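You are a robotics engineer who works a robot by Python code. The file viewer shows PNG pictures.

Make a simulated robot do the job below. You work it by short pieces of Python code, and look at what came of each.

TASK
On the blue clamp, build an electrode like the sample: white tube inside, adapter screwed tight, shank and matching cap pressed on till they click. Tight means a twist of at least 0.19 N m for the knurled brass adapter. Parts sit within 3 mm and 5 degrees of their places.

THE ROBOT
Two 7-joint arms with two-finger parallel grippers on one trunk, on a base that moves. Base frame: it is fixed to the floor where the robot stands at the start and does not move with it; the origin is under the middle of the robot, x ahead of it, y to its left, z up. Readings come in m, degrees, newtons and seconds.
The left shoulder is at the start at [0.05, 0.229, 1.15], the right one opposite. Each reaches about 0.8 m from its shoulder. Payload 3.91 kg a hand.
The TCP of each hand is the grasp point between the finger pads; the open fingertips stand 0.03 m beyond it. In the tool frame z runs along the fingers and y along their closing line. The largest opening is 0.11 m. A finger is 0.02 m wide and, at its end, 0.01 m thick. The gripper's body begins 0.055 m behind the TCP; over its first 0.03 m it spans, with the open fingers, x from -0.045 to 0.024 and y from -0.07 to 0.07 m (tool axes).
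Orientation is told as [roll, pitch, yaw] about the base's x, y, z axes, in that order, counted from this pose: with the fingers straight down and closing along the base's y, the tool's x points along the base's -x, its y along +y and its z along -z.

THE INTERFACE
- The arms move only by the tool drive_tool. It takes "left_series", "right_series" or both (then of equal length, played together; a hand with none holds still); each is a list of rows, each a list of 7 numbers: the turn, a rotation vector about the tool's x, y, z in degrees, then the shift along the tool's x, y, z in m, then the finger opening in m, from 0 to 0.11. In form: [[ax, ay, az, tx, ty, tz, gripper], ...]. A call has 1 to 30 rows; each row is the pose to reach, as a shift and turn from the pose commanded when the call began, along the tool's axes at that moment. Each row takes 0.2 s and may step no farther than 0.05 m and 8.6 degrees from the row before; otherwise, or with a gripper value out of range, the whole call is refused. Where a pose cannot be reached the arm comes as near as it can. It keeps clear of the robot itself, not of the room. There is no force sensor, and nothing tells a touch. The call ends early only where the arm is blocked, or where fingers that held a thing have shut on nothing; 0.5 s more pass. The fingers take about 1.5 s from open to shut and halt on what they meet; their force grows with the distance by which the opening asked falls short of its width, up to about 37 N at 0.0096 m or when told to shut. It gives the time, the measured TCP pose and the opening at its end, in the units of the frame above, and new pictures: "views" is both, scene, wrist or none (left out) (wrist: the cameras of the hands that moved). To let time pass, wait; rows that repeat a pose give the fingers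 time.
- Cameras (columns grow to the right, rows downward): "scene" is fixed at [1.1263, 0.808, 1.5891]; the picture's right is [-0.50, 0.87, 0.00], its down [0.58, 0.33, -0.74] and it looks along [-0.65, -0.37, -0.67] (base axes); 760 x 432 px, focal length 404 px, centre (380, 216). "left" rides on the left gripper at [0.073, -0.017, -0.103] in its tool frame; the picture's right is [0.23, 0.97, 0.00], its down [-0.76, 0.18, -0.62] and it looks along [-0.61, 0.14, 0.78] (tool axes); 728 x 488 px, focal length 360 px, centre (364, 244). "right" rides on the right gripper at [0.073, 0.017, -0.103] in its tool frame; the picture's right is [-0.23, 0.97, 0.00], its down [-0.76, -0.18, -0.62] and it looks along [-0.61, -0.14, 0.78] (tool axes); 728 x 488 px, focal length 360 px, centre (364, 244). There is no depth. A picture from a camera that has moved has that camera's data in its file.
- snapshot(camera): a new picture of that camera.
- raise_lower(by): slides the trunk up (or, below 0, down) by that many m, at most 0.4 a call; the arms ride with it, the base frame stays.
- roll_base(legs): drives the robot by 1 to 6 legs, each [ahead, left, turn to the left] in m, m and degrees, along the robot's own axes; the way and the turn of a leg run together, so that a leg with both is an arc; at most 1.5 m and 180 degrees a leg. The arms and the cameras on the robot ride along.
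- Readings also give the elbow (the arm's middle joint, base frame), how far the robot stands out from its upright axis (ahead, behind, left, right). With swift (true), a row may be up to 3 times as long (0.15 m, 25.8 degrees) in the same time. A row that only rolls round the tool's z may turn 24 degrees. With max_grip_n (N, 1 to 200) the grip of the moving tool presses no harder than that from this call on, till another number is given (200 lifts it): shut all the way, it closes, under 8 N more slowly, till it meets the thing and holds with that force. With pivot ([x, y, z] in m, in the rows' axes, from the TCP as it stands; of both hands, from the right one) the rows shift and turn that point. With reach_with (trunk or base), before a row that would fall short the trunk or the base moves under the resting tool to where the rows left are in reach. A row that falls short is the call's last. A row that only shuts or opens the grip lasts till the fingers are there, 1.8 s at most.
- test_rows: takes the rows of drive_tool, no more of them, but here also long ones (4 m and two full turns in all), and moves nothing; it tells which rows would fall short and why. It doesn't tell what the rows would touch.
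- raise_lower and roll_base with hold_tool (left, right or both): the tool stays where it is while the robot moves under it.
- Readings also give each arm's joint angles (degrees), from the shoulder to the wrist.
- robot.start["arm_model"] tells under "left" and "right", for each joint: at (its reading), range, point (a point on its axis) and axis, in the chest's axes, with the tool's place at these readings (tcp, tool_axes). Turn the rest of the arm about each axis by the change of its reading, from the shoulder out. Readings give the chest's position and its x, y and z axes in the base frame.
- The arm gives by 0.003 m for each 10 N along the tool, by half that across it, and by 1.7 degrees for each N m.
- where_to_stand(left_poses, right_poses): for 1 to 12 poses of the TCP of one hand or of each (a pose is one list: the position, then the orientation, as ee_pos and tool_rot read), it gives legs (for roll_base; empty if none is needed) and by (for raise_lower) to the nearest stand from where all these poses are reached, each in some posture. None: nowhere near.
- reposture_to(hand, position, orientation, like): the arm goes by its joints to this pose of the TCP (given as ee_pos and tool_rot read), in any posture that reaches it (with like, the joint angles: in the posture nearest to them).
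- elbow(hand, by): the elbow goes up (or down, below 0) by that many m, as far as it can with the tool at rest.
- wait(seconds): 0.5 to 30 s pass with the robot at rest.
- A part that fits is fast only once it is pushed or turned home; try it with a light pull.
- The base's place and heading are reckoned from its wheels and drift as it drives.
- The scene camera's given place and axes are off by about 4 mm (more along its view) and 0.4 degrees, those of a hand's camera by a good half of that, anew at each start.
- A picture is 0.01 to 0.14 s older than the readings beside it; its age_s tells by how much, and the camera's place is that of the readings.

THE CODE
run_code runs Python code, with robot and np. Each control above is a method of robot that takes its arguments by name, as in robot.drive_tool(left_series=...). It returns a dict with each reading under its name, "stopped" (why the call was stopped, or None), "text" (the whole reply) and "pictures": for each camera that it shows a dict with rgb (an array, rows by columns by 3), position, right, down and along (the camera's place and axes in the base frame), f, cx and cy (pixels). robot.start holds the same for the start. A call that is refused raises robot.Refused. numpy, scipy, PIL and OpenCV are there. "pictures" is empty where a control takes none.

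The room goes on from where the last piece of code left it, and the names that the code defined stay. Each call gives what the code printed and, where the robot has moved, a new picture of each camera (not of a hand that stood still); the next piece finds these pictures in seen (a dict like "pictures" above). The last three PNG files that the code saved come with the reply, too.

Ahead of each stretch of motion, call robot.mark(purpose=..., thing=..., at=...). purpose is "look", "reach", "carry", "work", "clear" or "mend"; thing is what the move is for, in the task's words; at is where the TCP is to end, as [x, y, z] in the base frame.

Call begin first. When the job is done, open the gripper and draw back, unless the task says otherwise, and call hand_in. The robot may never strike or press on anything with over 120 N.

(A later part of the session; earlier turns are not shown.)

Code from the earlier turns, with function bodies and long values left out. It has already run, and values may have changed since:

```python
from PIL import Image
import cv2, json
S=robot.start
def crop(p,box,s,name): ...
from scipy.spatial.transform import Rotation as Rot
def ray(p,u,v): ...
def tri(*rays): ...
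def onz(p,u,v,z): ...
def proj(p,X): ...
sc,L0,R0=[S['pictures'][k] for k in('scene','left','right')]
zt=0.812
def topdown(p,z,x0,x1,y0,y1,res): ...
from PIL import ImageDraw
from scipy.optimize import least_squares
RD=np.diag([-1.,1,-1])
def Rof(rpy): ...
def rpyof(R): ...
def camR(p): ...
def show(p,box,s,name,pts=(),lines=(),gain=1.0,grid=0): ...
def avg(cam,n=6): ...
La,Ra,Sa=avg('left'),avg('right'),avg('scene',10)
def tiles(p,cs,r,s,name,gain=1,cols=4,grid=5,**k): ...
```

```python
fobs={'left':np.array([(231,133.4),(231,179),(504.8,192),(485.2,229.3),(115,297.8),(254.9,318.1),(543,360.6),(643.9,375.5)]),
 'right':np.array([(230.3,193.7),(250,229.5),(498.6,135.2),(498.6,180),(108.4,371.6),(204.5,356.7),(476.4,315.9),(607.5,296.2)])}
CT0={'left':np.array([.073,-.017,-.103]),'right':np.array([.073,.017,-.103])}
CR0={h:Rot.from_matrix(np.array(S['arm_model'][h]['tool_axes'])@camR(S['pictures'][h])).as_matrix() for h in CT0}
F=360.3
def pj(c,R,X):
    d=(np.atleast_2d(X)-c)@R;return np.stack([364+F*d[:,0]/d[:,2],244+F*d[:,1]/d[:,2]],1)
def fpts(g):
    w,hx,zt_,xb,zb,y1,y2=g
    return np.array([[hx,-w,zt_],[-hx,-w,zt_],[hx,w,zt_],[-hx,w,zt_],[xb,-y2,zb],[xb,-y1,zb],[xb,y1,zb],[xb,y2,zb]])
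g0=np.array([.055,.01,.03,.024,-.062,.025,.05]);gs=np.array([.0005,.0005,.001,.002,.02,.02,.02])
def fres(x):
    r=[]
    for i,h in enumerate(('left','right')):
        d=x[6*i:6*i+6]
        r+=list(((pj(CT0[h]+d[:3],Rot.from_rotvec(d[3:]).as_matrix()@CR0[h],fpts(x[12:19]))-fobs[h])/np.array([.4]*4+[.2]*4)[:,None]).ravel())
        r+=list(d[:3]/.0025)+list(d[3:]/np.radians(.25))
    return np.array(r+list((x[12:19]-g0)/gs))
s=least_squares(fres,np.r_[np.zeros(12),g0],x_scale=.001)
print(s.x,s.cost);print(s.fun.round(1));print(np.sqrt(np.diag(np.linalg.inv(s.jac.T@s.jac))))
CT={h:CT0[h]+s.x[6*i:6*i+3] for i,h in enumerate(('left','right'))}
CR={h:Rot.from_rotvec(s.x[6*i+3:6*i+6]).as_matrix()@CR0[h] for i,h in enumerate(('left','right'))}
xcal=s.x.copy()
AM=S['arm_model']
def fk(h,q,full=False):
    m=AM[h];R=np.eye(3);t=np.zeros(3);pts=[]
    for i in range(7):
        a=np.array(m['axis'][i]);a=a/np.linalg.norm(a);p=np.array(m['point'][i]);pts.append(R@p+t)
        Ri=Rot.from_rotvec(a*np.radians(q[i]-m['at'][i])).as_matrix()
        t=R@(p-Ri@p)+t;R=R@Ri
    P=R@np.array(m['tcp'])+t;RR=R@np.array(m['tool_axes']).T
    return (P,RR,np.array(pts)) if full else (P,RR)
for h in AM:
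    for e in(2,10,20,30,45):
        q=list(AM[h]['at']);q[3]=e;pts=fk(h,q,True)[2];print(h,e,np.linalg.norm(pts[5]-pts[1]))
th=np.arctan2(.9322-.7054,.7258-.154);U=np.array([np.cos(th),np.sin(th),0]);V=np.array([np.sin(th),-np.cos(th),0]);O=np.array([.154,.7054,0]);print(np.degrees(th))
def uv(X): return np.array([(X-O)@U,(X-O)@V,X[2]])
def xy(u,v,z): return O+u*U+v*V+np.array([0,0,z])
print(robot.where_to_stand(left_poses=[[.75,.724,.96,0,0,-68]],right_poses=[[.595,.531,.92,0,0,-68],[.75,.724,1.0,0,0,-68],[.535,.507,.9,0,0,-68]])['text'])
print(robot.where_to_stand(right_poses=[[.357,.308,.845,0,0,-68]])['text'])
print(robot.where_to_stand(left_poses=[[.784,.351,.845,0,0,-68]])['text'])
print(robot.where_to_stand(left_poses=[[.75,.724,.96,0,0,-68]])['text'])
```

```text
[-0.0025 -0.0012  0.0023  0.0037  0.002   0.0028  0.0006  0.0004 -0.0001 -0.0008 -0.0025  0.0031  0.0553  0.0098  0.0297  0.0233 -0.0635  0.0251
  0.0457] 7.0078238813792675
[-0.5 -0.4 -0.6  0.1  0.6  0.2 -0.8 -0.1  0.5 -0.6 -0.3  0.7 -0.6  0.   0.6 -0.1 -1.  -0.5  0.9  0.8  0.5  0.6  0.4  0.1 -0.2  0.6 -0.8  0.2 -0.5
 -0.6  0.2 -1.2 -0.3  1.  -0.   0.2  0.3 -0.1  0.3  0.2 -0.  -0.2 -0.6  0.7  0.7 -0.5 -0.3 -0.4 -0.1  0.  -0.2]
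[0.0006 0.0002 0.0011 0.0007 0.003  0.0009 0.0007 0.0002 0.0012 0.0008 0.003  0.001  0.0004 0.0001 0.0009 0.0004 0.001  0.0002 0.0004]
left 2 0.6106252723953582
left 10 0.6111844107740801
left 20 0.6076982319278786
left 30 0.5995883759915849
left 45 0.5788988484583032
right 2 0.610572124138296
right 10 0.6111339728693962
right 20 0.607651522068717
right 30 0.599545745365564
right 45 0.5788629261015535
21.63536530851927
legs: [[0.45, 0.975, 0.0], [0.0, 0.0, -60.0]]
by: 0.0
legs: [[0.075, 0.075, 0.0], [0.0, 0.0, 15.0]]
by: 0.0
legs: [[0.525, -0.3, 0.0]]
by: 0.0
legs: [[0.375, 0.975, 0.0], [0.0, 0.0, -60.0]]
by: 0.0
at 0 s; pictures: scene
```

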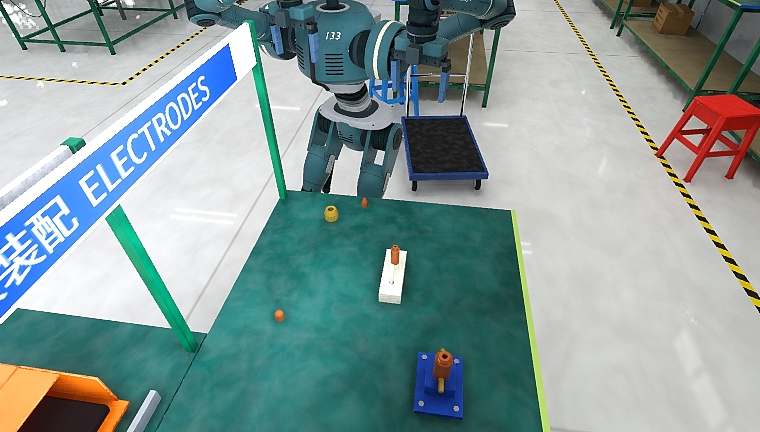

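```python
from scipy.interpolate import BSpline
last=S
CMD={};GR={'left':.11,'right':.11};LOG=[]
def fkbase(r,h):
    P,R=fk(h,r[h+'_joint angles']);A=np.array(r['chest axes']).T
    return np.array(r['chest position'])+A@P,Rot.from_matrix(A@R).as_matrix()
def meas(r,h): return np.array(r[h+'_ee_pos']),Rof(r[h+'_tool_rot'])
for h in GR: CMD[h]=meas(S,h)
def plan(h,wps,grip=None,v=.04,w=7.,n=None,nmin=3,rr=(0,1)):
    "wps: control points (B-spline, ends exactly at last); last item (pos,R)"
    p0,R0_=CMD[h];p1,R1=wps[-1];R1=R0_ if R1 is None else R1
    cps=np.array([p0]+[np.array(a) for a in wps[:-1]]+[np.array(p1)]);k=min(2,len(cps)-1)
    kn=np.r_[[0]*k,np.linspace(0,1,len(cps)-k+1),[1]*k];pp=BSpline(kn,cps,k)(np.linspace(0,1,400))
    sl=np.r_[0,np.cumsum(np.linalg.norm(np.diff(pp,axis=0),axis=1))];Lg=max(sl[-1],1e-9)
    rv=Rot.from_matrix(R0_.T@R1).as_rotvec()
    def prof(n):
        t=(np.arange(n)+.5)/n;e=np.minimum(1,np.minimum(t,1-t)/min(.5,2.5/n));return np.cumsum(e)/e.sum()
    rf=lambda s:np.clip((s-rr[0])/(rr[1]-rr[0]),0,1)
    if n is None:
        n=nmin
        while True:
            s=np.r_[0,prof(n)]
            if np.diff(s).max()*Lg<=v and np.diff(rf(s)).max()*np.degrees(np.linalg.norm(rv))<=w:break
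            n+=1
    g1=GR[h] if grip is None else grip
    return [(np.array([np.interp(s*Lg,sl,pp[:,i]) for i in range(3)]),R0_@Rot.from_rotvec(rv*rf(s)).as_matrix(),g1 if s>.999 else GR[h]+(g1-GR[h])*min(1,s*1.4)) for s in prof(n)]
def rows(h,ps):
    p0,R=CMD[h]
    return [[float(x) for x in list(Rot.from_matrix(R.T@Q).as_rotvec(degrees=True))+list(R.T@(p-p0))+[g]] for p,Q,g in ps]
def test(**k): 
    print(robot.test_rows(**{h+'_series':rows(h,ps) for h,ps in k.items()})['text'])
def go(left=None,right=None,views='none',**kw):
    global last
    k={h:ps for h,ps in(('left',left),('right',right)) if ps}
    r=robot.drive_tool(**{h+'_series':rows(h,ps) for h,ps in k.items()},**kw);last=r
    for h,ps in k.items(): CMD[h]=(ps[-1][0].copy(),ps[-1][1].copy());GR[h]=ps[-1][2]
    LOG.append((dict(CMD),{a:b for a,b in r.items() if a!='pictures'}))
    if r['stopped']: print('STOPPED',r['text'])
    for h in k: rep(h)
    return r
def rep(h):
    r=last;print(h,'t',r['time'],'cmd',CMD[h][0],rpyof(CMD[h][1]).round(2),'meas',r[h+'_ee_pos'],r[h+'_tool_rot'],'w',r[h+'_width'],'\n   fk',fkbase(r,h)[0],rpyof(fkbase(r,h)[1]).round(2),'q',r[h+'_joint angles'],'chest',r['chest position'])
def cam(h,pose,p):
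    t,R=pose;C=R@CR[h];return dict(rgb=p['rgb'],position=t+R@CT[h],right=C[:,0],down=C[:,1],along=C[:,2],f=F,cx=364.,cy=244.,raw={a:b for a,b in p.items() if a!='rgb'},pose=pose,h=h)
def circ(c,r,n=48,R=np.eye(3)): 
    a=np.linspace(0,2*np.pi,n+1);return np.array(c)+np.stack([r*np.cos(a),r*np.sin(a),0*a],1)@R.T
tgt=np.array([.447,.256,.915])
ps=plan('left',[[.42,.285,1.06],(tgt,Rof([0,0,0]))],grip=.07)
test(left=ps)
robot.mark(purpose='reach',thing='knurled brass adapter',at=[.447,.256,.846])
r=go(left=ps);print(r['text'])
```

```text
every row is in reach
left t 2.9 cmd [0.447 0.256 0.915] [0. 0. 0.] meas [0.4463, 0.2542, 0.9174] [0.0, 0.2, 0.1] w 0.0701 
   fk [0.4446 0.255  0.917 ] [-0.06  0.21  0.14] q [-54.9, 140.4, 33.0, 105.9, 111.5, -54.0, 45.7] chest [-0.001, 0.0006, 1.1503]
time: 2.9
left_ee_pos: [0.4463, 0.2542, 0.9174]
left_tool_rot: [0.0, 0.2, 0.1]
left_width: 0.0701
left_joint angles: [-54.9, 140.4, 33.0, 105.9, 111.5, -54.0, 45.7]
left_elbow: [0.263, 0.4173, 1.2801]
right_ee_pos: [0.2839, 0.0557, 1.2144]
right_tool_rot: [-0.1, -0.1, 0.0]
right_width: 0.1099
right_joint angles: [114.6, 1.2, -65.1, 93.4, -61.8, 111.3, -76.8]
right_elbow: [0.329, -0.2172, 1.289]
left joints allow a turn about the tool's z of: [220.0, -130.0]
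trunk travel left (down, up): [-0.37, 0.133]
robot x, y, heading: [-0.0026, 0.0004, -0.2]
stands out: [0.497, 0.295, 0.492, 0.295]
chest position: [-0.001, 0.0006, 1.1503]
chest axes: [[1.0, 0.0, 0.0001], [0.0, 1.0, 0.0], [-0.0001, 0.0, 1.0]]
at 3 s; pictures: scene, left
```

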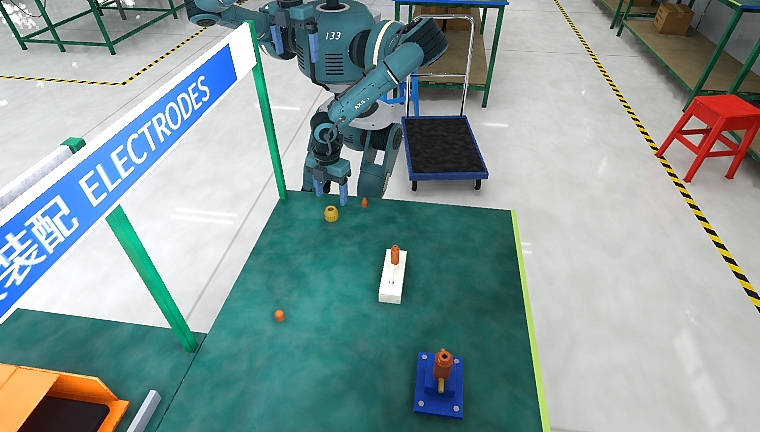

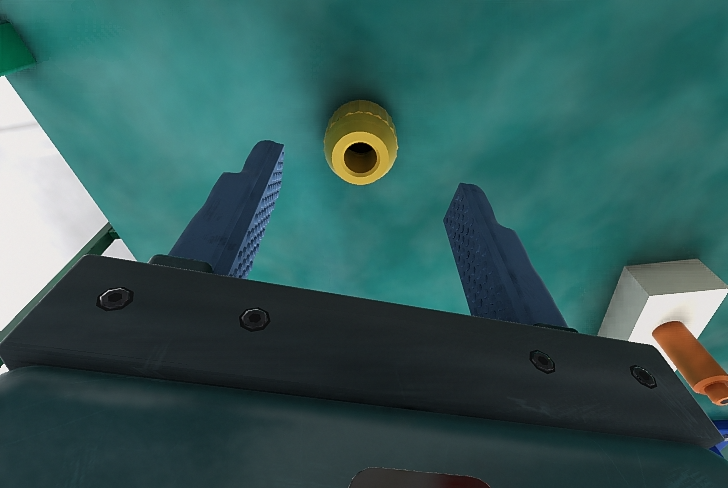

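```python
p=avg('left');t,R=meas(last,'left')
print(R.T@(p['position']-t),'\n',(R.T@camR(p)).T, p['position'])
print(robot.snapshot(camera='left')['text'])
L1=cam('left',meas(last,'left'),p)
L0c=cam('left',meas(S,'left'),La);R0c=cam('right',meas(S,'right'),Ra)
show(L1,(310,90,410,195),9,'a.png',grid=10,gain=1.2)
show(Sa,(315,190,375,230),16,'b.png',grid=5)
show(L1,(590,250,728,470),5,'c.png',grid=10)
```

```text
[ 0.074  -0.0177 -0.1024] 
 [[ 0.2272  0.9739  0.0022]
 [-0.7616  0.1791 -0.6228]
 [-0.6068  0.1398  0.7825]] [0.3727 0.2364 1.0201]
taken
at 3 s; pictures: a.png, b.png, c.png
```

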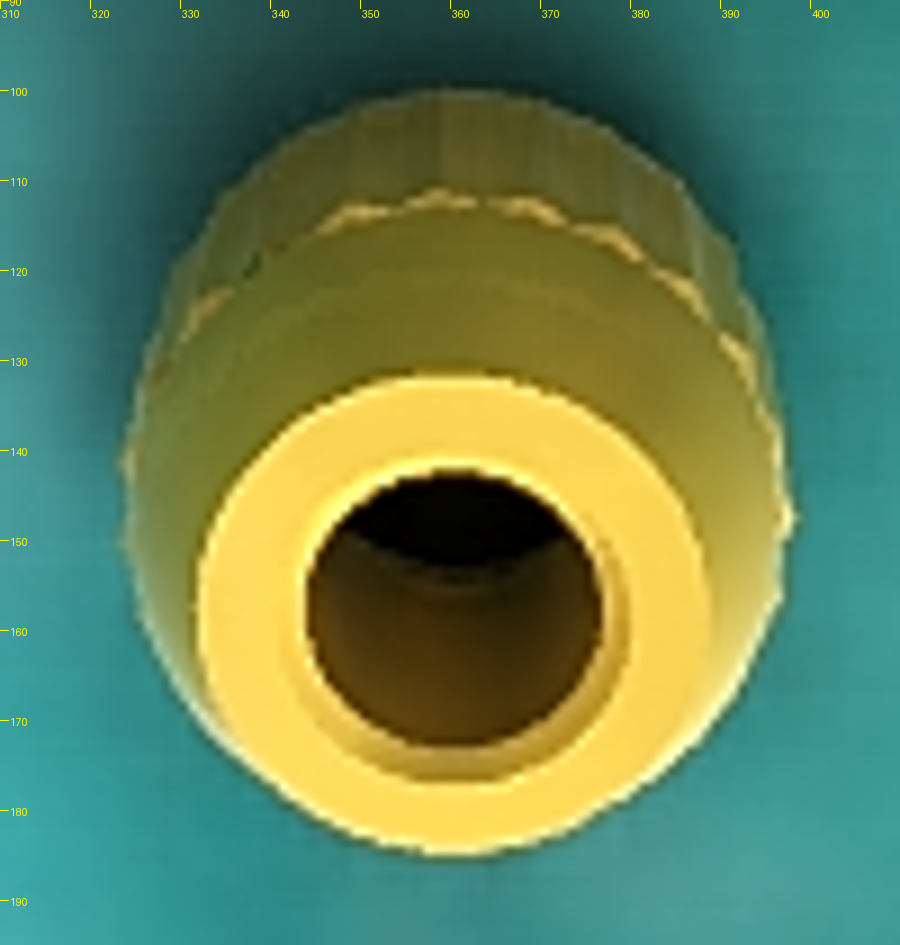

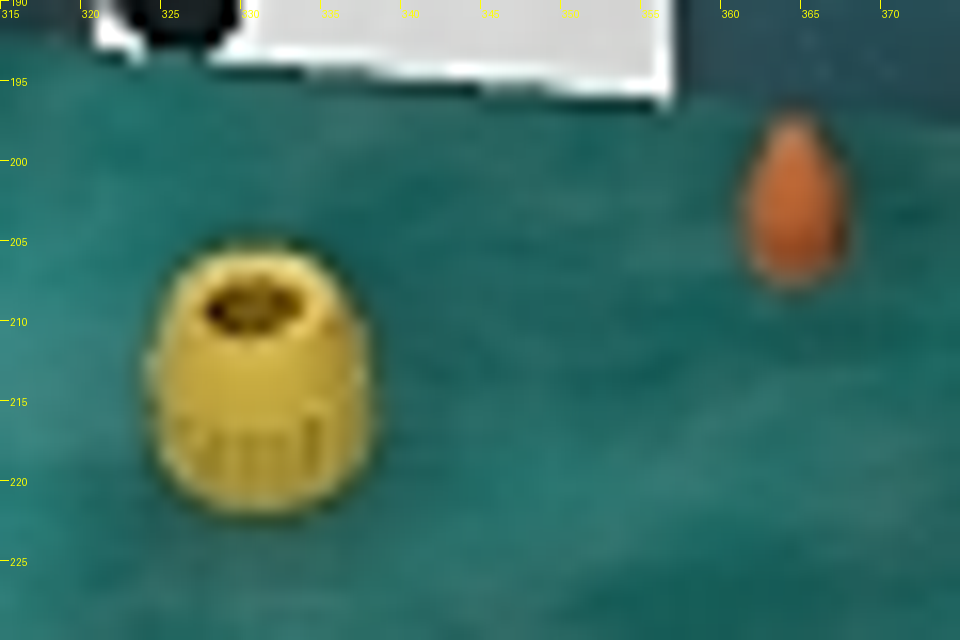

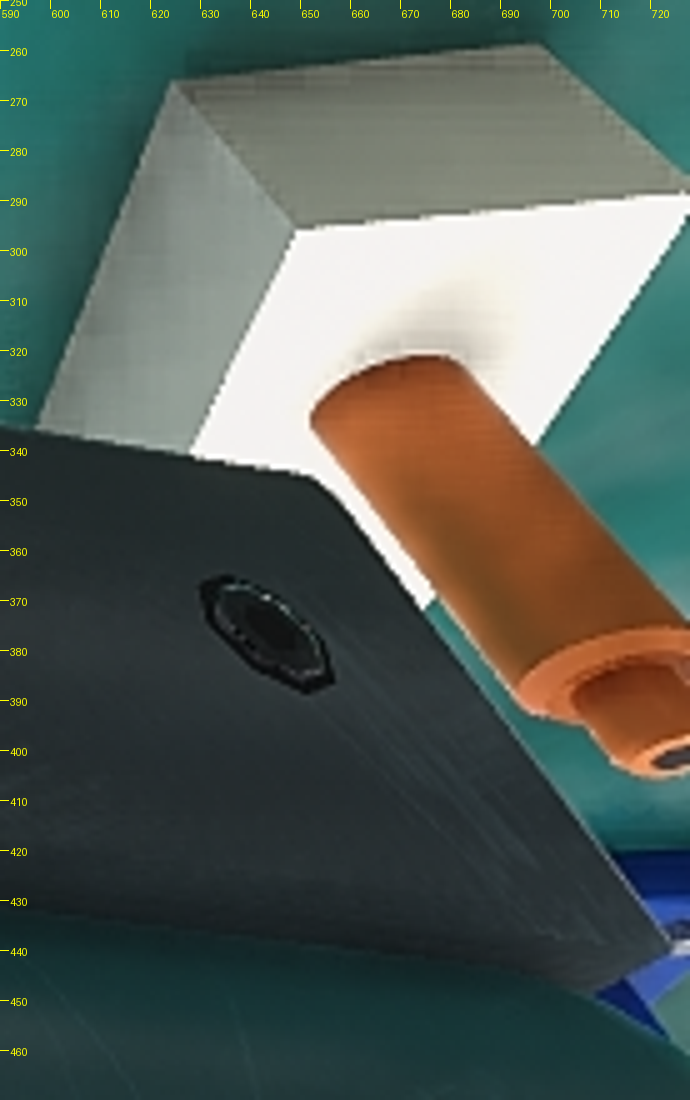

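```python
def posecam(h,p):
    R=Rot.from_matrix(camR(p)@CR0[h].T).as_matrix();return np.array(p['position'])-R@CT0[h],R
print(posecam('left',La)[0],posecam('left',p)[0],rpyof(posecam('left',p)[1]))
print('ad top',tri(ray(L1,360.3,158.8),ray(Sa,330.8,209.1)), tri(ray(L1,360.3,158.8),ray(R0c,533.3,137.5)))
print('blk bottom1',tri(ray(L1,624.5,266),ray(L0c,330+173/6,180+108/6)),tri(ray(R0c,480+588/3,400/3),ray(L0c,330+173/6,180+108/6)))
print('blk bottom2',tri(ray(L1,698,258.5),ray(L0c,330+369/6,180+86/6)),tri(ray(R0c,480+708/3,339/3),ray(L0c,330+369/6,180+86/6)))
print('blk top1',tri(ray(L1,649.3,295.8),ray(L0c,330+170/6,180+174/6)),tri(ray(R0c,480+632/3,424/3),ray(L0c,330+170/6,180+174/6)))
def fitcirc(p,pts,z):
    P=np.array([onz(p,u,v,z)[:2] for u,v in pts]);A=np.c_[2*P,np.ones(len(P))];x=np.linalg.lstsq(A,(P**2).sum(1),rcond=None)[0]
    r=np.sqrt(x[2]+x[:2]@x[:2]);return x[:2],r,np.std(np.linalg.norm(P-x[:2],axis=1))
cv=lambda pts,b,s:[(b[0]+x/s,b[1]+y/s) for x,y in pts]
top=cv([(450,373),(197,600),(450,856),(712,615),(270,440),(640,450)],(310,90),9)
for z in(.842,.845,.848):print(z,fitcirc(L1,top,z),fitcirc(L1,cv([(455,470),(305,605),(455,747),(603,610)],(310,90),9),z-.001))
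kn=cv([(440,193),(210,295),(120,465),(620,235),(735,350),(795,515)],(310,90),9)
for z in(.824,.827,.83):print(z,fitcirc(L1,kn,z))
bt=cv([(460,88),(330,115),(215,195),(600,120),(680,180),(175,270),(740,260)],(310,90),9)
for z in(.809,.812,.815):print(z,fitcirc(L1,bt,z))
```

```text
[0.2918 0.4238 1.1945] [0.4453 0.2532 0.9168] [-0.1497  0.1805  0.0921]
ad top (array([0.4519, 0.2557, 0.8458]), [0.00470487213378986, 0.004704872133789881]) (array([0.4509, 0.2515, 0.851 ]), [0.0012627273589729529, 0.0012627273589729535])
blk bottom1 (array([0.5039, 0.4621, 0.8192]), [0.0010693081837059525, 0.001069308183706021]) (array([0.5056, 0.4624, 0.8173]), [0.0015980654716923827, 0.0015980654716926206])
blk bottom2 (array([0.4859, 0.5091, 0.8192]), [0.0007171154801605702, 0.0007171154801604625]) (array([0.4888, 0.5101, 0.8147]), [0.001035804004325708, 0.0010358040043256668])
blk top1 (array([0.5042, 0.4618, 0.8492]), [0.0008393033392612517, 0.0008393033392613112]) (array([0.5056, 0.4622, 0.8473]), [0.0009181875417624037, 0.0009181875417625483])
0.842 (array([0.4568, 0.2523]), np.float64(0.015095996610317923), np.float64(7.484612892736331e-05)) (array([0.4564, 0.2522]), np.float64(0.008706596952115163), np.float64(2.0827416964010037e-05))
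0.845 (array([0.4554, 0.252 ]), np.float64(0.014839224997998354), np.float64(7.357305225038838e-05)) (array([0.455, 0.252]), np.float64(0.008559339164418738), np.float64(2.0475155413087465e-05))
0.848 (array([0.454 , 0.2517]), np.float64(0.014582453385691264), np.float64(7.229997557342271e-05)) (array([0.4537, 0.2517]), np.float64(0.008412081376707296), np.float64(2.0122893862180066e-05))
0.824 (array([0.4591, 0.2527]), np.float64(0.021331228856566964), np.float64(0.00018525120620821215))
0.827 (array([0.4578, 0.2525]), np.float64(0.021002000205719344), np.float64(0.0001823920176871565))
0.83 (array([0.4565, 0.2522]), np.float64(0.020672771554884325), np.float64(0.00017953282916609227))
0.809 (array([0.4566, 0.2523]), np.float64(0.020630527481821044), np.float64(0.00011263735833210705))
0.812 (array([0.4555, 0.2521]), np.float64(0.020334925326086755), np.float64(0.00011102344681345406))
0.815 (array([0.4543, 0.2519]), np.float64(0.020039323170351248), np.float64(0.00010940953529476194))
at 3 s; pictures: none, as the robot has not moved
```

```python
def off(h): return CMD[h][0]-meas(last,h)[0]
tg=np.array([.453,.2516,.853])
robot.mark(purpose='reach',thing='knurled brass adapter',at=list(tg))
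o=off('left')
r=go(left=plan('left',[tg+o+[0,0,.035],(tg+o,None)],grip=.06,v=.02))
p=avg('left');L2=cam('left',meas(last,'left'),p);print(posecam('left',p)[0])
show(L2,(300,150,440,290),7,'a.png',grid=10,gain=1.2,lines=[proj(L2,circ([.453,.2516,.850],.0144))])
```

```text
left t 4.5 cmd [0.4537 0.2534 0.8506] [0. 0. 0.] meas [0.454, 0.2536, 0.8508] [0.0, 0.3, 0.1] w 0.0597 
   fk [0.4532 0.2547 0.8505] [-0.04  0.32  0.1 ] q [-65.1, 143.9, 32.0, 100.6, 107.8, -46.6, 46.8] chest [-0.0009, 0.0006, 1.1503]
[0.454  0.2532 0.8499]
at 4 s; pictures: scene, left, a.png
```

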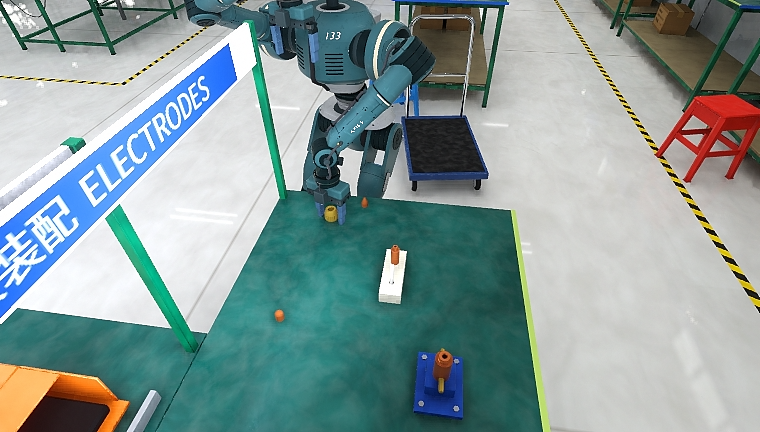

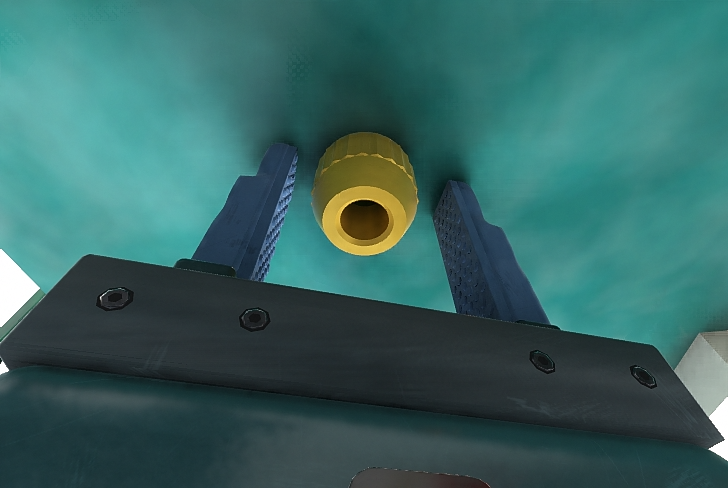

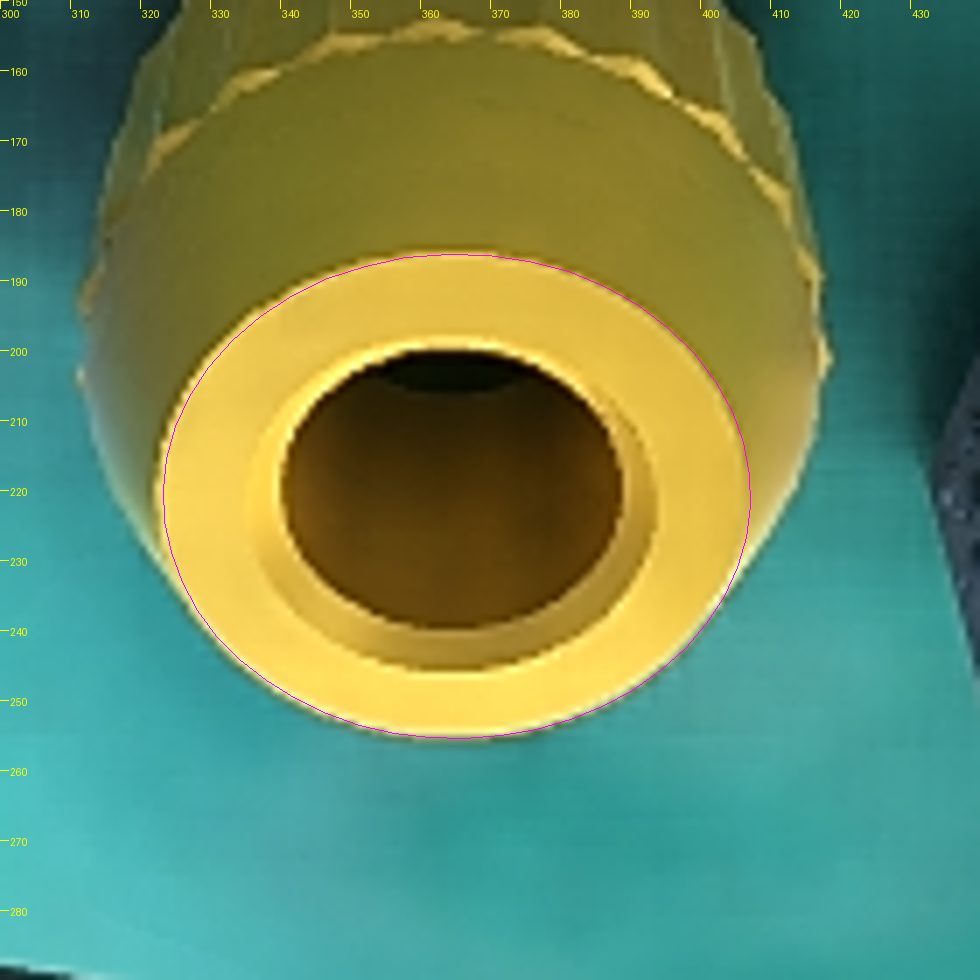

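```python
c=CMD['left'][0]+[-.0008,-.0019,.0005];Rc=CMD['left'][1]
r=go(left=[(c,Rc,.052),(c,Rc,.044),(c,Rc,0.0)])
p=avg('left');L3=cam('left',meas(last,'left'),p);print(posecam('left',p)[0])
t,R=meas(last,'left')
show(L3,(280,120,460,290),6,'a.png',grid=10,gain=1.2,lines=[proj(L3,circ([t[0],t[1],.850],.0144))])
Rw=Rof([0,-35,-45]);pw=np.array([.32,.39,1.13])
ps=plan('left',[c+[0,0,.14],(pw,Rw)],rr=(.15,1));print(len(ps));test(left=ps)
```

```text
left t 6.1 cmd [0.4529 0.2515 0.8511] [0. 0. 0.] meas [0.4538, 0.2515, 0.8512] [0.0, 0.2, 0.1] w 0.0355 
   fk [0.4529 0.2518 0.8525] [-0.14  0.11  0.14] q [-64.8, 144.1, 32.1, 101.0, 107.7, -46.5, 47.4] chest [-0.0009, 0.0006, 1.1503]
[0.4541 0.2517 0.8516]
12
every row is in reach
at 6 s; pictures: scene, left, a.png
```

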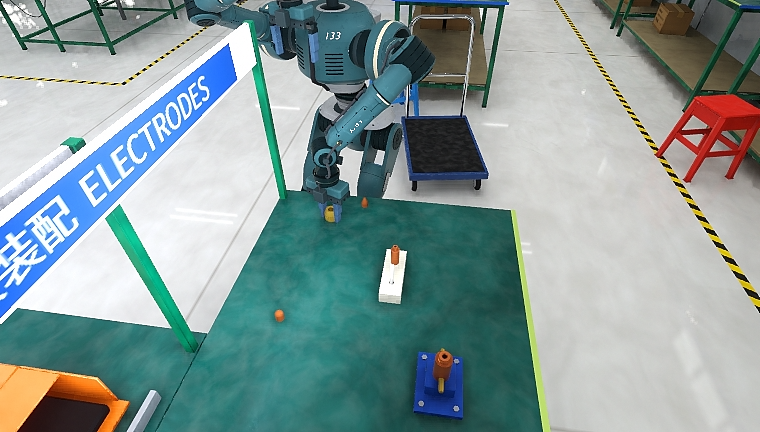

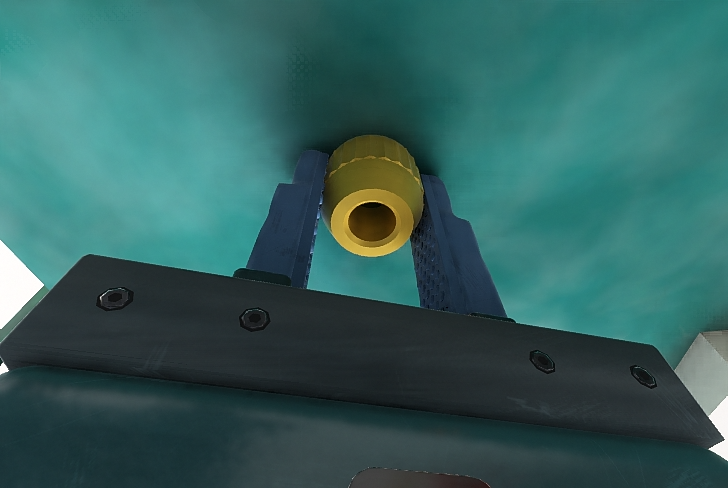

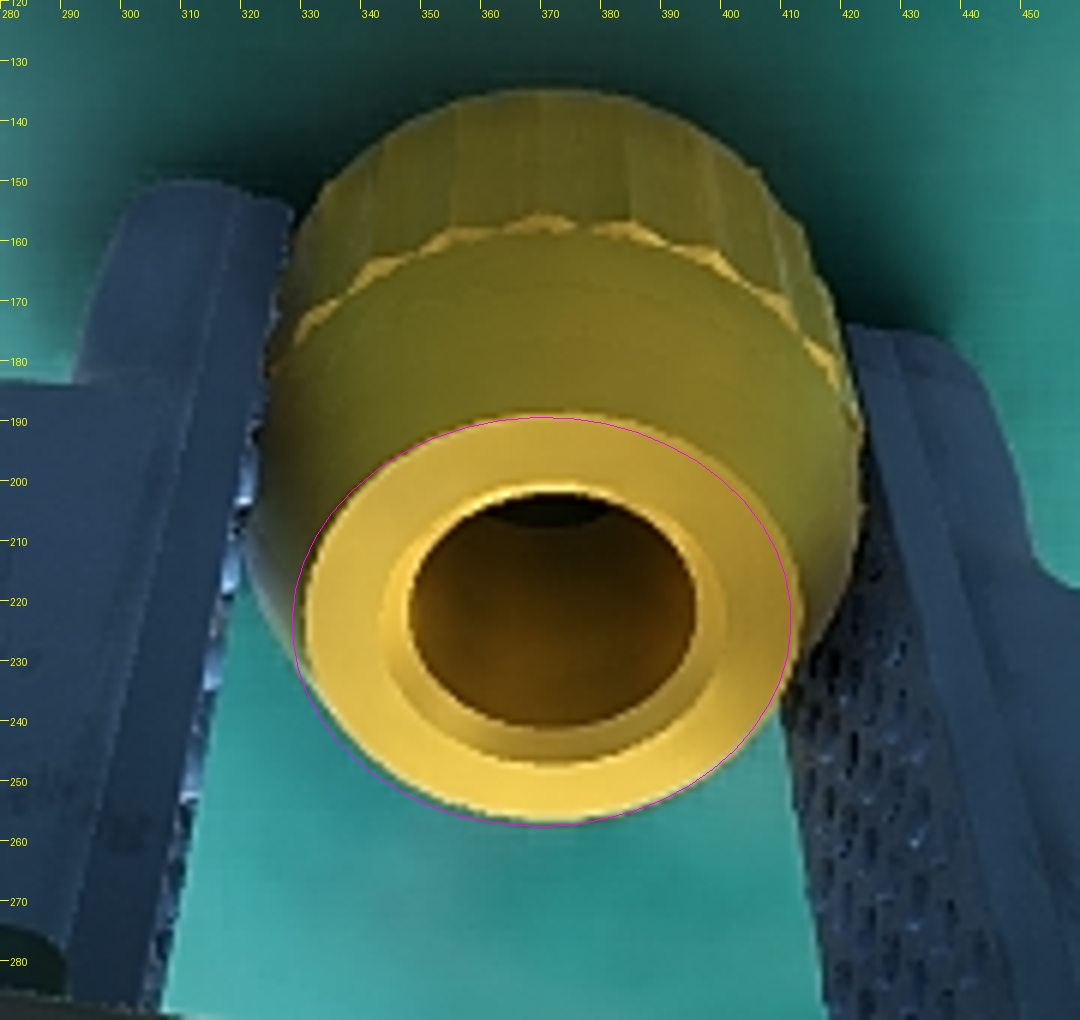

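```python
robot.mark(purpose='carry',thing='knurled brass adapter',at=list(pw))
r=go(left=ps);print(r['text'])
p=avg('left');L4=cam('left',meas(last,'left'),p)
def simlegs(x,legs):
    x=np.array(x,float);out=[x.copy()]
    for a,l,t in legs:
        for i in range(100):
            hd=np.radians(x[2]+t/200);x+=[(a*np.cos(hd)-l*np.sin(hd))/100,(a*np.sin(hd)+l*np.cos(hd))/100,t/100];out.append(x.copy())
    return np.array(out)
print(xy(.39,-.17,0))
```

```text
left t 9.0 cmd [0.32 0.39 1.13] [ -0. -35. -45.] meas [0.3202, 0.3894, 1.1297] [0.2, -34.8, -45.1] w 0.0355 
   fk [0.3191 0.3898 1.1299] [  0.19 -34.72 -45.01] q [-2.6, 69.7, 49.4, 121.3, 107.3, -106.4, -14.1] chest [-0.0008, 0.0007, 1.1499]
time: 9.0
left_ee_pos: [0.3202, 0.3894, 1.1297]
left_tool_rot: [0.2, -34.8, -45.1]
left_width: 0.0355
left_joint angles: [-2.6, 69.7, 49.4, 121.3, 107.3, -106.4, -14.1]
left_elbow: [0.0579, 0.5242, 1.0554]
right_ee_pos: [0.284, 0.0559, 1.2144]
right_tool_rot: [-0.1, -0.1, 0.0]
right_width: 0.1099
right_joint angles: [114.7, 1.2, -65.1, 93.4, -61.8, 111.4, -76.9]
right_elbow: [0.3282, -0.2154, 1.2869]
left joints allow a turn about the tool's z of: [160.0, -190.0]
trunk travel left (down, up): [-0.37, 0.133]
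robot x, y, heading: [-0.0026, 0.0004, -0.2]
stands out: [0.394, 0.295, 0.587, 0.295]
chest position: [-0.0008, 0.0007, 1.1499]
chest axes: [[1.0, 0.0, -0.0001], [0.0, 1.0, -0.0001], [0.0001, 0.0001, 1.0]]
[0.4538 1.0072 0.    ]
at 9 s; pictures: scene, left
```

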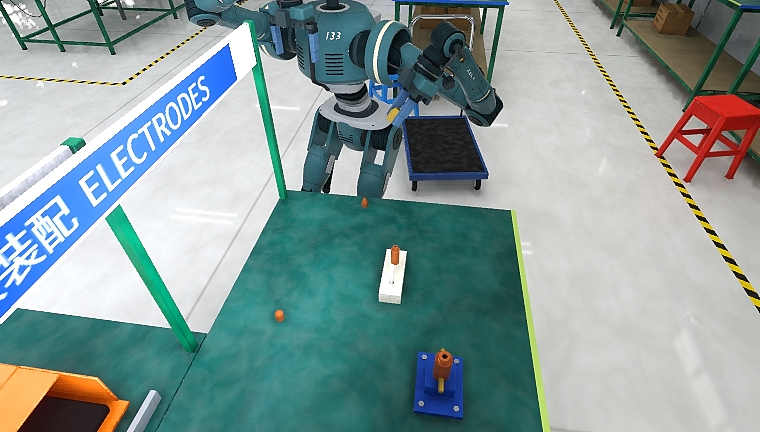

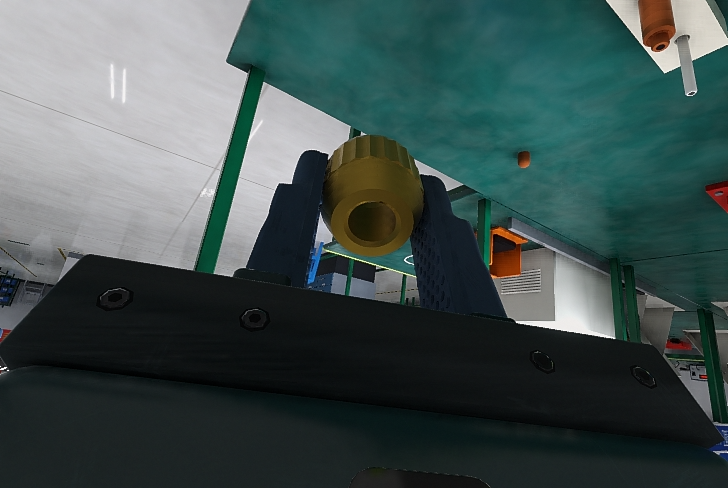

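```python
print('red corner',uv(onz(L4,706,189,.826)))
print('tube top',tri(ray(L4,690.8,93.5),ray(L0c,330+331/6,180+643/6)),'shank top',tri(ray(L4,660,47),ray(L0c,330+299/6,180+427/6)))
x0=np.array(last['robot x, y, heading']);goal=np.r_[xy(.39,-.18,0)[:2],np.degrees(th)-90]
def legto(x,X,t):
    d=np.array(X[:2])-x[:2];hd=np.radians(x[2]+t/2);k=1 if abs(t)<1e-6 else np.radians(t/2)/np.sin(np.radians(t/2))
    return [float(k*(d[0]*np.cos(hd)+d[1]*np.sin(hd))),float(k*(-d[0]*np.sin(hd)+d[1]*np.cos(hd))),float(t)]
legs=[legto(x0,xy(-.43,-.03,0),0)]
legs.append(legto(simlegs(x0,legs)[-1],xy(.13,-.42,0),goal[2]-x0[2]))
legs.append(legto(simlegs(x0,legs)[-1],goal,0))
P=simlegs(x0,legs);print(legs,P[-1],goal)
for n,c_ in dict(corner=O[:2],cart1=[-.644,-.01],cart2=[-.897,.39],cartm=[-.77,.19]).items():print(n,np.linalg.norm(P[:,:2]-c_,axis=1).min())
for q in P[::20]:
    hd=np.radians(q[2]);Rz=Rot.from_euler('z',hd).as_matrix()
    print(uv(np.r_[q[:2],0])[:2],q[2].round(),'L',uv(np.r_[q[:2],0]+Rz@pw),'Relbow',uv(np.r_[q[:2],0]+Rz@[.33,-.215,1.29]))
```

```text
red corner [0.7378 0.4148 0.826 ]
tube top (array([0.5839, 0.5213, 0.9183]), [2.3928788004641382e-06, 2.3928788005741996e-06]) shank top (array([0.5252, 0.498 , 0.9103]), [5.301543138220641e-05, 5.301543138214141e-05])
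[[-0.2561703526529382, 0.5734554620317144, 0.0], [-0.009761883131281691, 0.7243273664210721, -68.16463469148073], [0.2400023000014851, 0.25999669743376447, 0.0]] [  0.4502   1.0165 -68.3646] [  0.4502   1.0165 -68.3646]
corner 0.3748833401195336
cart1 0.5907439255163046
cart2 0.6663552852372049
cartm 0.6250290361536619
[-0.4055  0.5976] -0.0 L [0.0366 0.3546 1.13  ] Relbow [-0.1791  0.9199  1.29  ]
[-0.4104  0.4721] -0.0 L [0.0317 0.2291 1.13  ] Relbow [-0.184   0.7944  1.29  ]
[-0.4153  0.3466] -0.0 L [0.0268 0.1036 1.13  ] Relbow [-0.1889  0.6689  1.29  ]
[-0.4202  0.221 ] -0.0 L [ 0.0219 -0.022   1.13  ] Relbow [-0.1938  0.5434  1.29  ]
[-0.4251  0.0955] -0.0 L [ 0.017  -0.1475  1.13  ] Relbow [-0.1987  0.4178  1.29  ]
[-0.43 -0.03] -0.0 L [ 0.0121 -0.273   1.13  ] Relbow [-0.2036  0.2923  1.29  ]
[-0.3624 -0.1578] -14.0 L [ 0.1245 -0.2897  1.13  ] Relbow [-0.2184  0.2088  1.29  ]
[-0.2666 -0.266 ] -27.0 L [ 0.2377 -0.2795  1.13  ] Relbow [-0.2131  0.1242  1.29  ]
[-0.148  -0.3486] -41.0 L [ 0.3453 -0.2428  1.13  ] Relbow [-0.1879  0.0432  1.29  ]
[-0.0133 -0.4009] -55.0 L [ 0.4412 -0.1819  1.13  ] Relbow [-0.1444 -0.0295  1.29  ]
[ 0.13 -0.42] -68.0 L [ 0.52 -0.1   1.13] Relbow [-0.085 -0.09   1.29 ]
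[ 0.182 -0.372] -68.0 L [ 0.572 -0.052  1.13 ] Relbow [-0.033 -0.042  1.29 ]
[ 0.234 -0.324] -68.0 L [ 0.624 -0.004  1.13 ] Relbow [0.019 0.006 1.29 ]
[ 0.286 -0.276] -68.0 L [0.676 0.044 1.13 ] Relbow [0.071 0.054 1.29 ]
[ 0.338 -0.228] -68.0 L [0.728 0.092 1.13 ] Relbow [0.123 0.102 1.29 ]
[ 0.39 -0.18] -68.0 L [0.78 0.14 1.13] Relbow [0.175 0.15  1.29 ]
at 9 s; pictures: none, as the robot has not moved
```

```python
legs=[legto(x0,xy(-.46,-.10,0),0)]
legs.append(legto(simlegs(x0,legs)[-1],xy(.13,-.46,0),goal[2]-x0[2]))
legs.append(legto(simlegs(x0,legs)[-1],goal,0))
P=simlegs(x0,legs)
for n,c_ in dict(corner=O[:2],cart1=[-.644,-.01],cart2=[-.897,.39]).items():print(n,np.linalg.norm(P[:,:2]-c_,axis=1).min())
robot.mark(purpose='carry',thing='knurled brass adapter',at=[float(a) for a in xy(.78,.14,1.13)])
before=last
last=robot.roll_base(legs=legs);print(last['text'])
for h in CMD: CMD[h]=meas(last,h)
L5=cam('left',meas(last,'left'),avg('left'));R5=cam('right',meas(last,'right'),avg('right'));S5=avg('scene')
```

```text
corner 0.40827214135942363
cart1 0.5805579501479488
cart2 0.6332690128601146
time: 23.9
left_ee_pos: [0.9196, 0.8992, 1.1308]
left_tool_rot: [0.1, -35.2, -110.3]
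left_width: 0.0355
left_joint angles: [-2.6, 69.4, 49.7, 121.2, 107.4, -106.4, -14.2]
left_elbow: [0.9334, 1.192, 1.0549]
right_ee_pos: [0.601, 0.7929, 1.2155]
right_tool_rot: [0.1, 0.0, -65.2]
right_width: 0.1099
right_joint angles: [114.7, 1.2, -65.1, 93.4, -61.8, 111.4, -76.9]
right_elbow: [0.3735, 0.6373, 1.2868]
trunk travel left (down, up): [-0.369, 0.134]
robot x, y, heading: [0.4331, 1.0267, -65.2]
stands out: [0.393, 0.295, 0.587, 0.295]
chest position: [0.4332, 1.0281, 1.1499]
chest axes: [[0.4177, -0.9086, 0.0002], [0.9086, 0.4177, 0.0001], [-0.0001, 0.0002, 1.0]]
cut short: leg 2
at 24 s; pictures: scene, right, left
```

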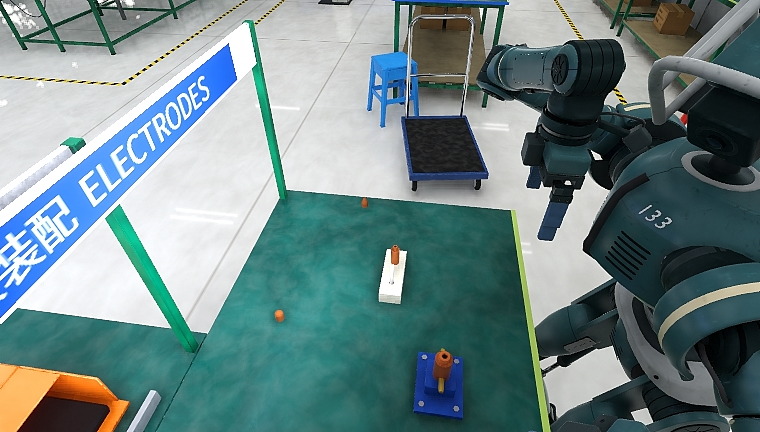

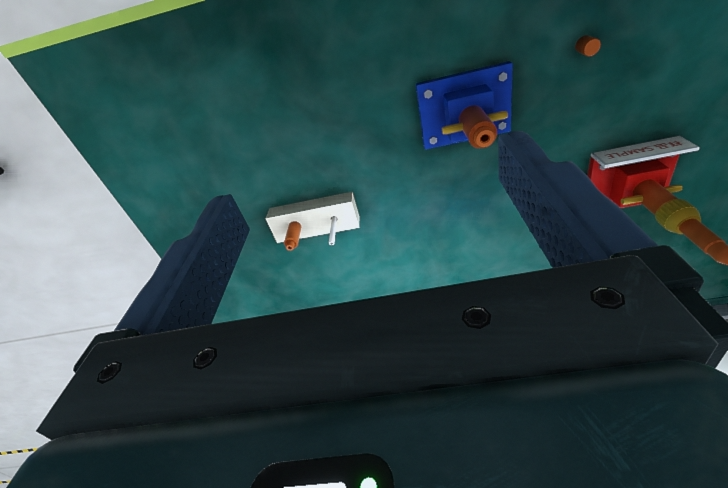

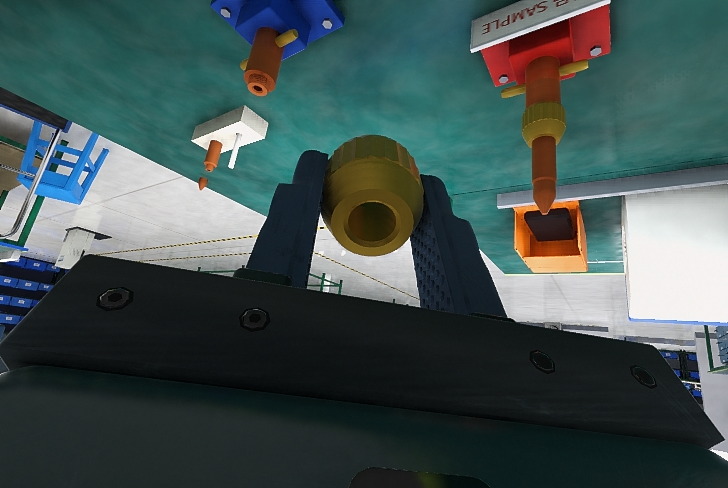

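```python
print(last['stopped'])
def cat(ims,name):
    o=Image.new('RGB',(sum(i.width for i in ims),max(i.height for i in ims)));x=0
    for i in ims:o.paste(i,(x,0));x+=i.width
    o.save(name)
cat([show(L5,(495,50,595,225),5,None,grid=10,gain=1.3),show(L5,(185,100,275,200),8,None,grid=10,gain=1.1)],'a.png')
cat([show(L5,(230,20,305,105),9,None,grid=10,gain=1.4),show(R5,(450,95,510,160),11,None,grid=10,gain=1.4)],'b.png')
show(R5,(260,185,365,260),10,'c.png',grid=10,gain=1.2)
```

```text
None
at 24 s; pictures: a.png, b.png, c.png
```

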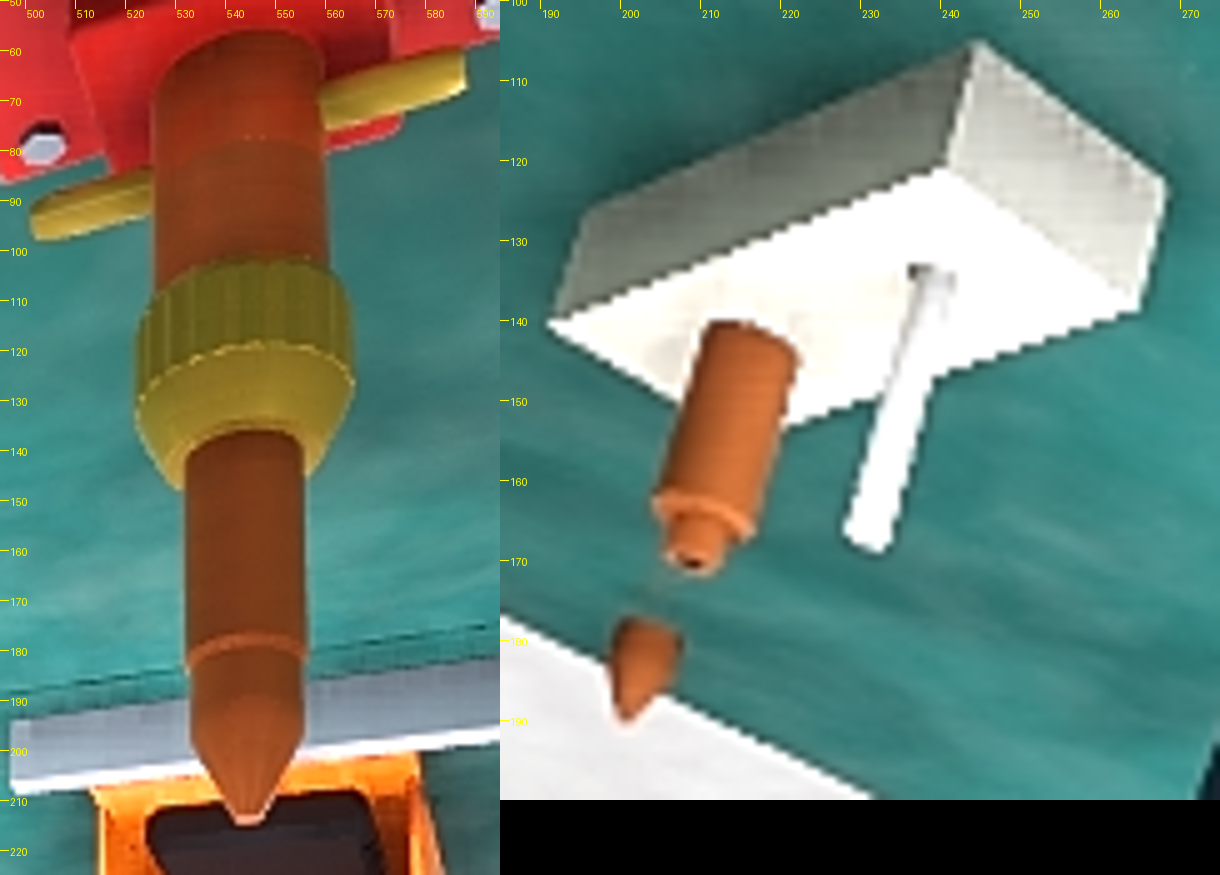

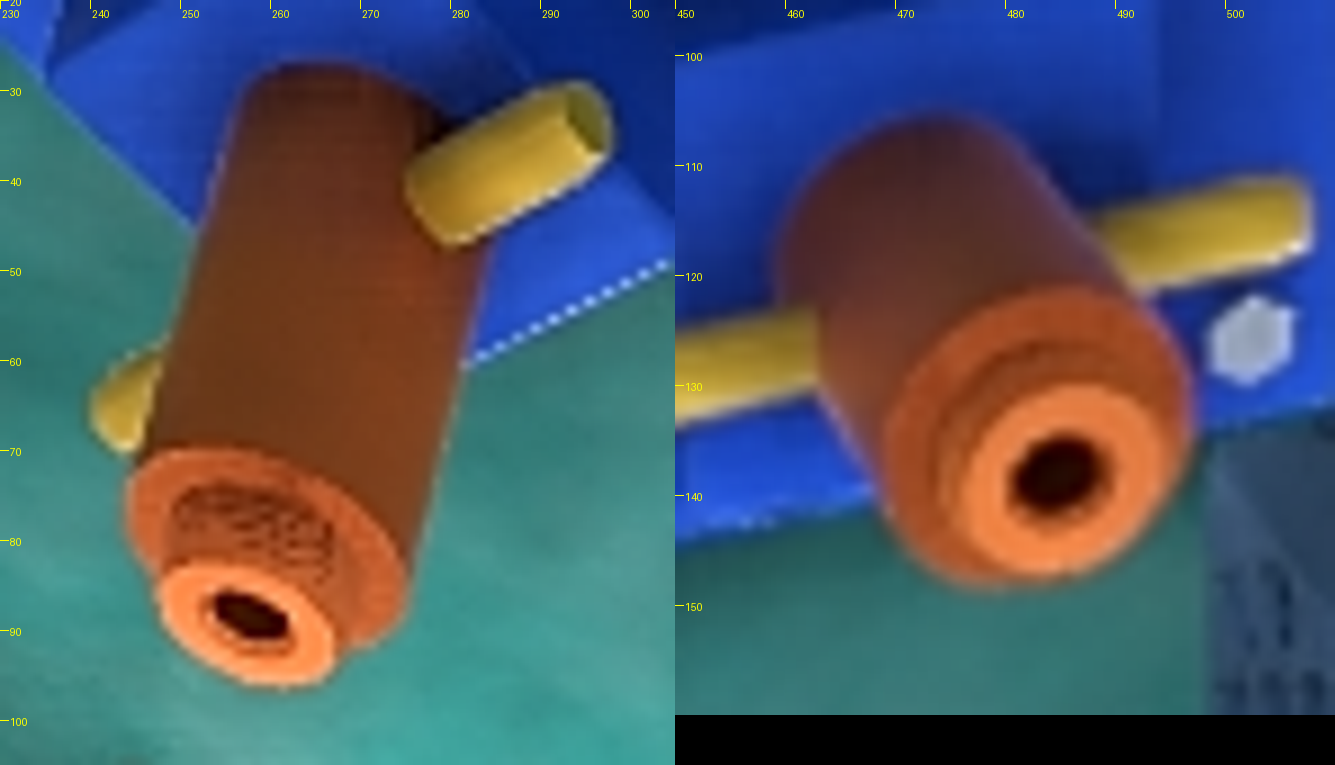

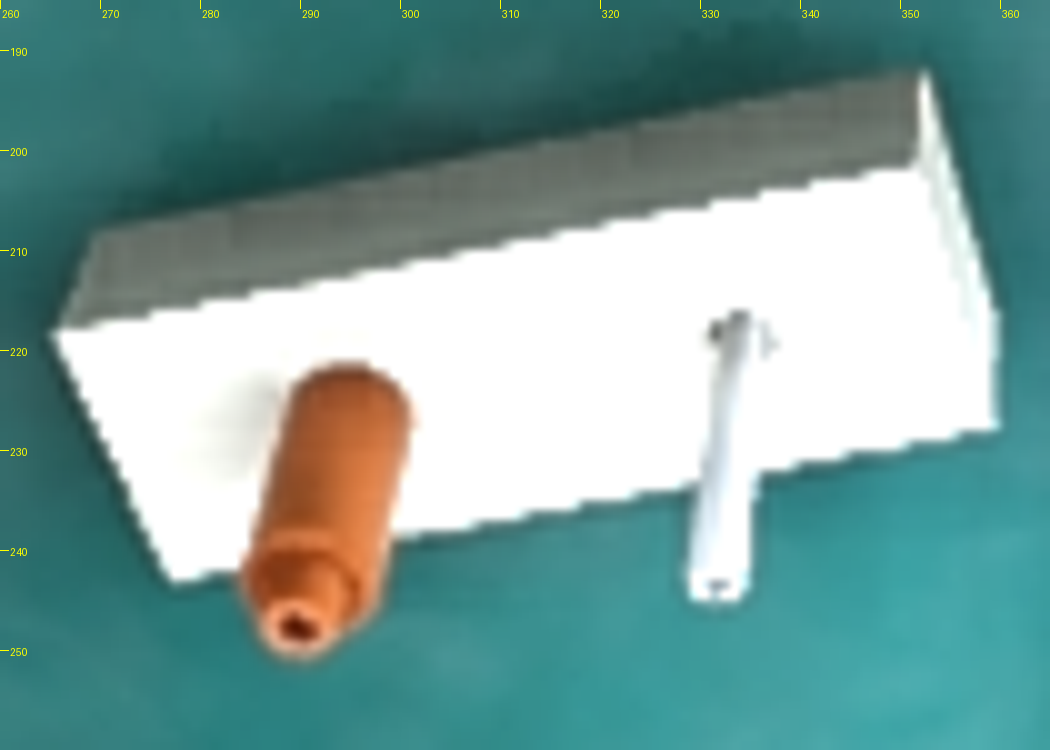

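```python
pairs=dict(holder=((230+249/9,20+622/9),(450+(1060-675)/11,95+479/11)),
 shank=((185+(692-500)/8,100+563/8),(289.8,247.7)),
 tubetop=((185+(867-500)/8,100+540/8),(331.7,243.5)),
 tubehole=((185+(931-500)/8,100+277/8),(334.3,218.8)),
 b1=((185+(976-500)/8,100+40/8),(352.5,191.7)),b2=((185+(946-500)/8,100+167/8),(351.6,201.5)),b3=((185+(548-500)/8,100+322/8),(265.2,218)),b4=((185+(1140-500)/8,100+309/8),(359.8,227.7)))
T5={}
for k,(a,b) in pairs.items():
    T5[k],e=tri(ray(L5,*a),ray(R5,*b));print(k,T5[k],np.round(e,4),uv(T5[k]))
print('sample tip',tri(ray(L5,544.8,213.5),ray(R5,727,263)))
print('capA',onz(L5,200.8,189.6,.845),onz(L5,203.5,179,.818))
print('flat cap',uv(onz(R5,592,46,.838)))
cat([show(R5,(620,170,728,270),8,None,grid=10,gain=1.4),show(R5,(565,25,615,70),8,None,grid=10,gain=1.4)],'a.png')
cat([show(R5,(320,205,345,255),16,None,grid=10,gain=1),show(L5,(220,125,250,175),16,None,grid=10,gain=1),show(L4,(668,25,708,105),10,None,grid=10,gain=1)],'b.png')
```

```text
holder [0.7525 0.7377 0.9303] [0.0001 0.0001] [0.5683 0.1906 0.9303]
shank [0.5476 0.5148 0.9051] [0.0002 0.0002] [0.2956 0.3223 0.9051]
tubetop [0.6067 0.5414 0.9129] [0.0004 0.0004] [0.3603 0.3194 0.9129]
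tubehole [0.6065 0.5428 0.8521] [0.0007 0.0007] [0.3607 0.318  0.8521]
b1 [0.6283 0.579  0.8222] [0.0007 0.0007] [0.3943 0.2924 0.8222]
b2 [0.6279 0.5778 0.8504] [0.0002 0.0002] [0.3935 0.2933 0.8504]
b3 [0.5002 0.5213 0.8501] [0.0004 0.0004] [0.2539 0.2988 0.8501]
b4 [0.6492 0.5335 0.8524] [0.0003 0.0003] [0.397  0.3424 0.8524]
sample tip (array([1.0356, 0.6865, 1.0252]), [0.0031922036983597396, 0.003192203698359652])
capA [0.3741 0.3048 0.845 ] [0.3756 0.3081 0.818 ]
flat cap [0.7158 0.1398 0.838 ]
at 24 s; pictures: a.png, b.png
```

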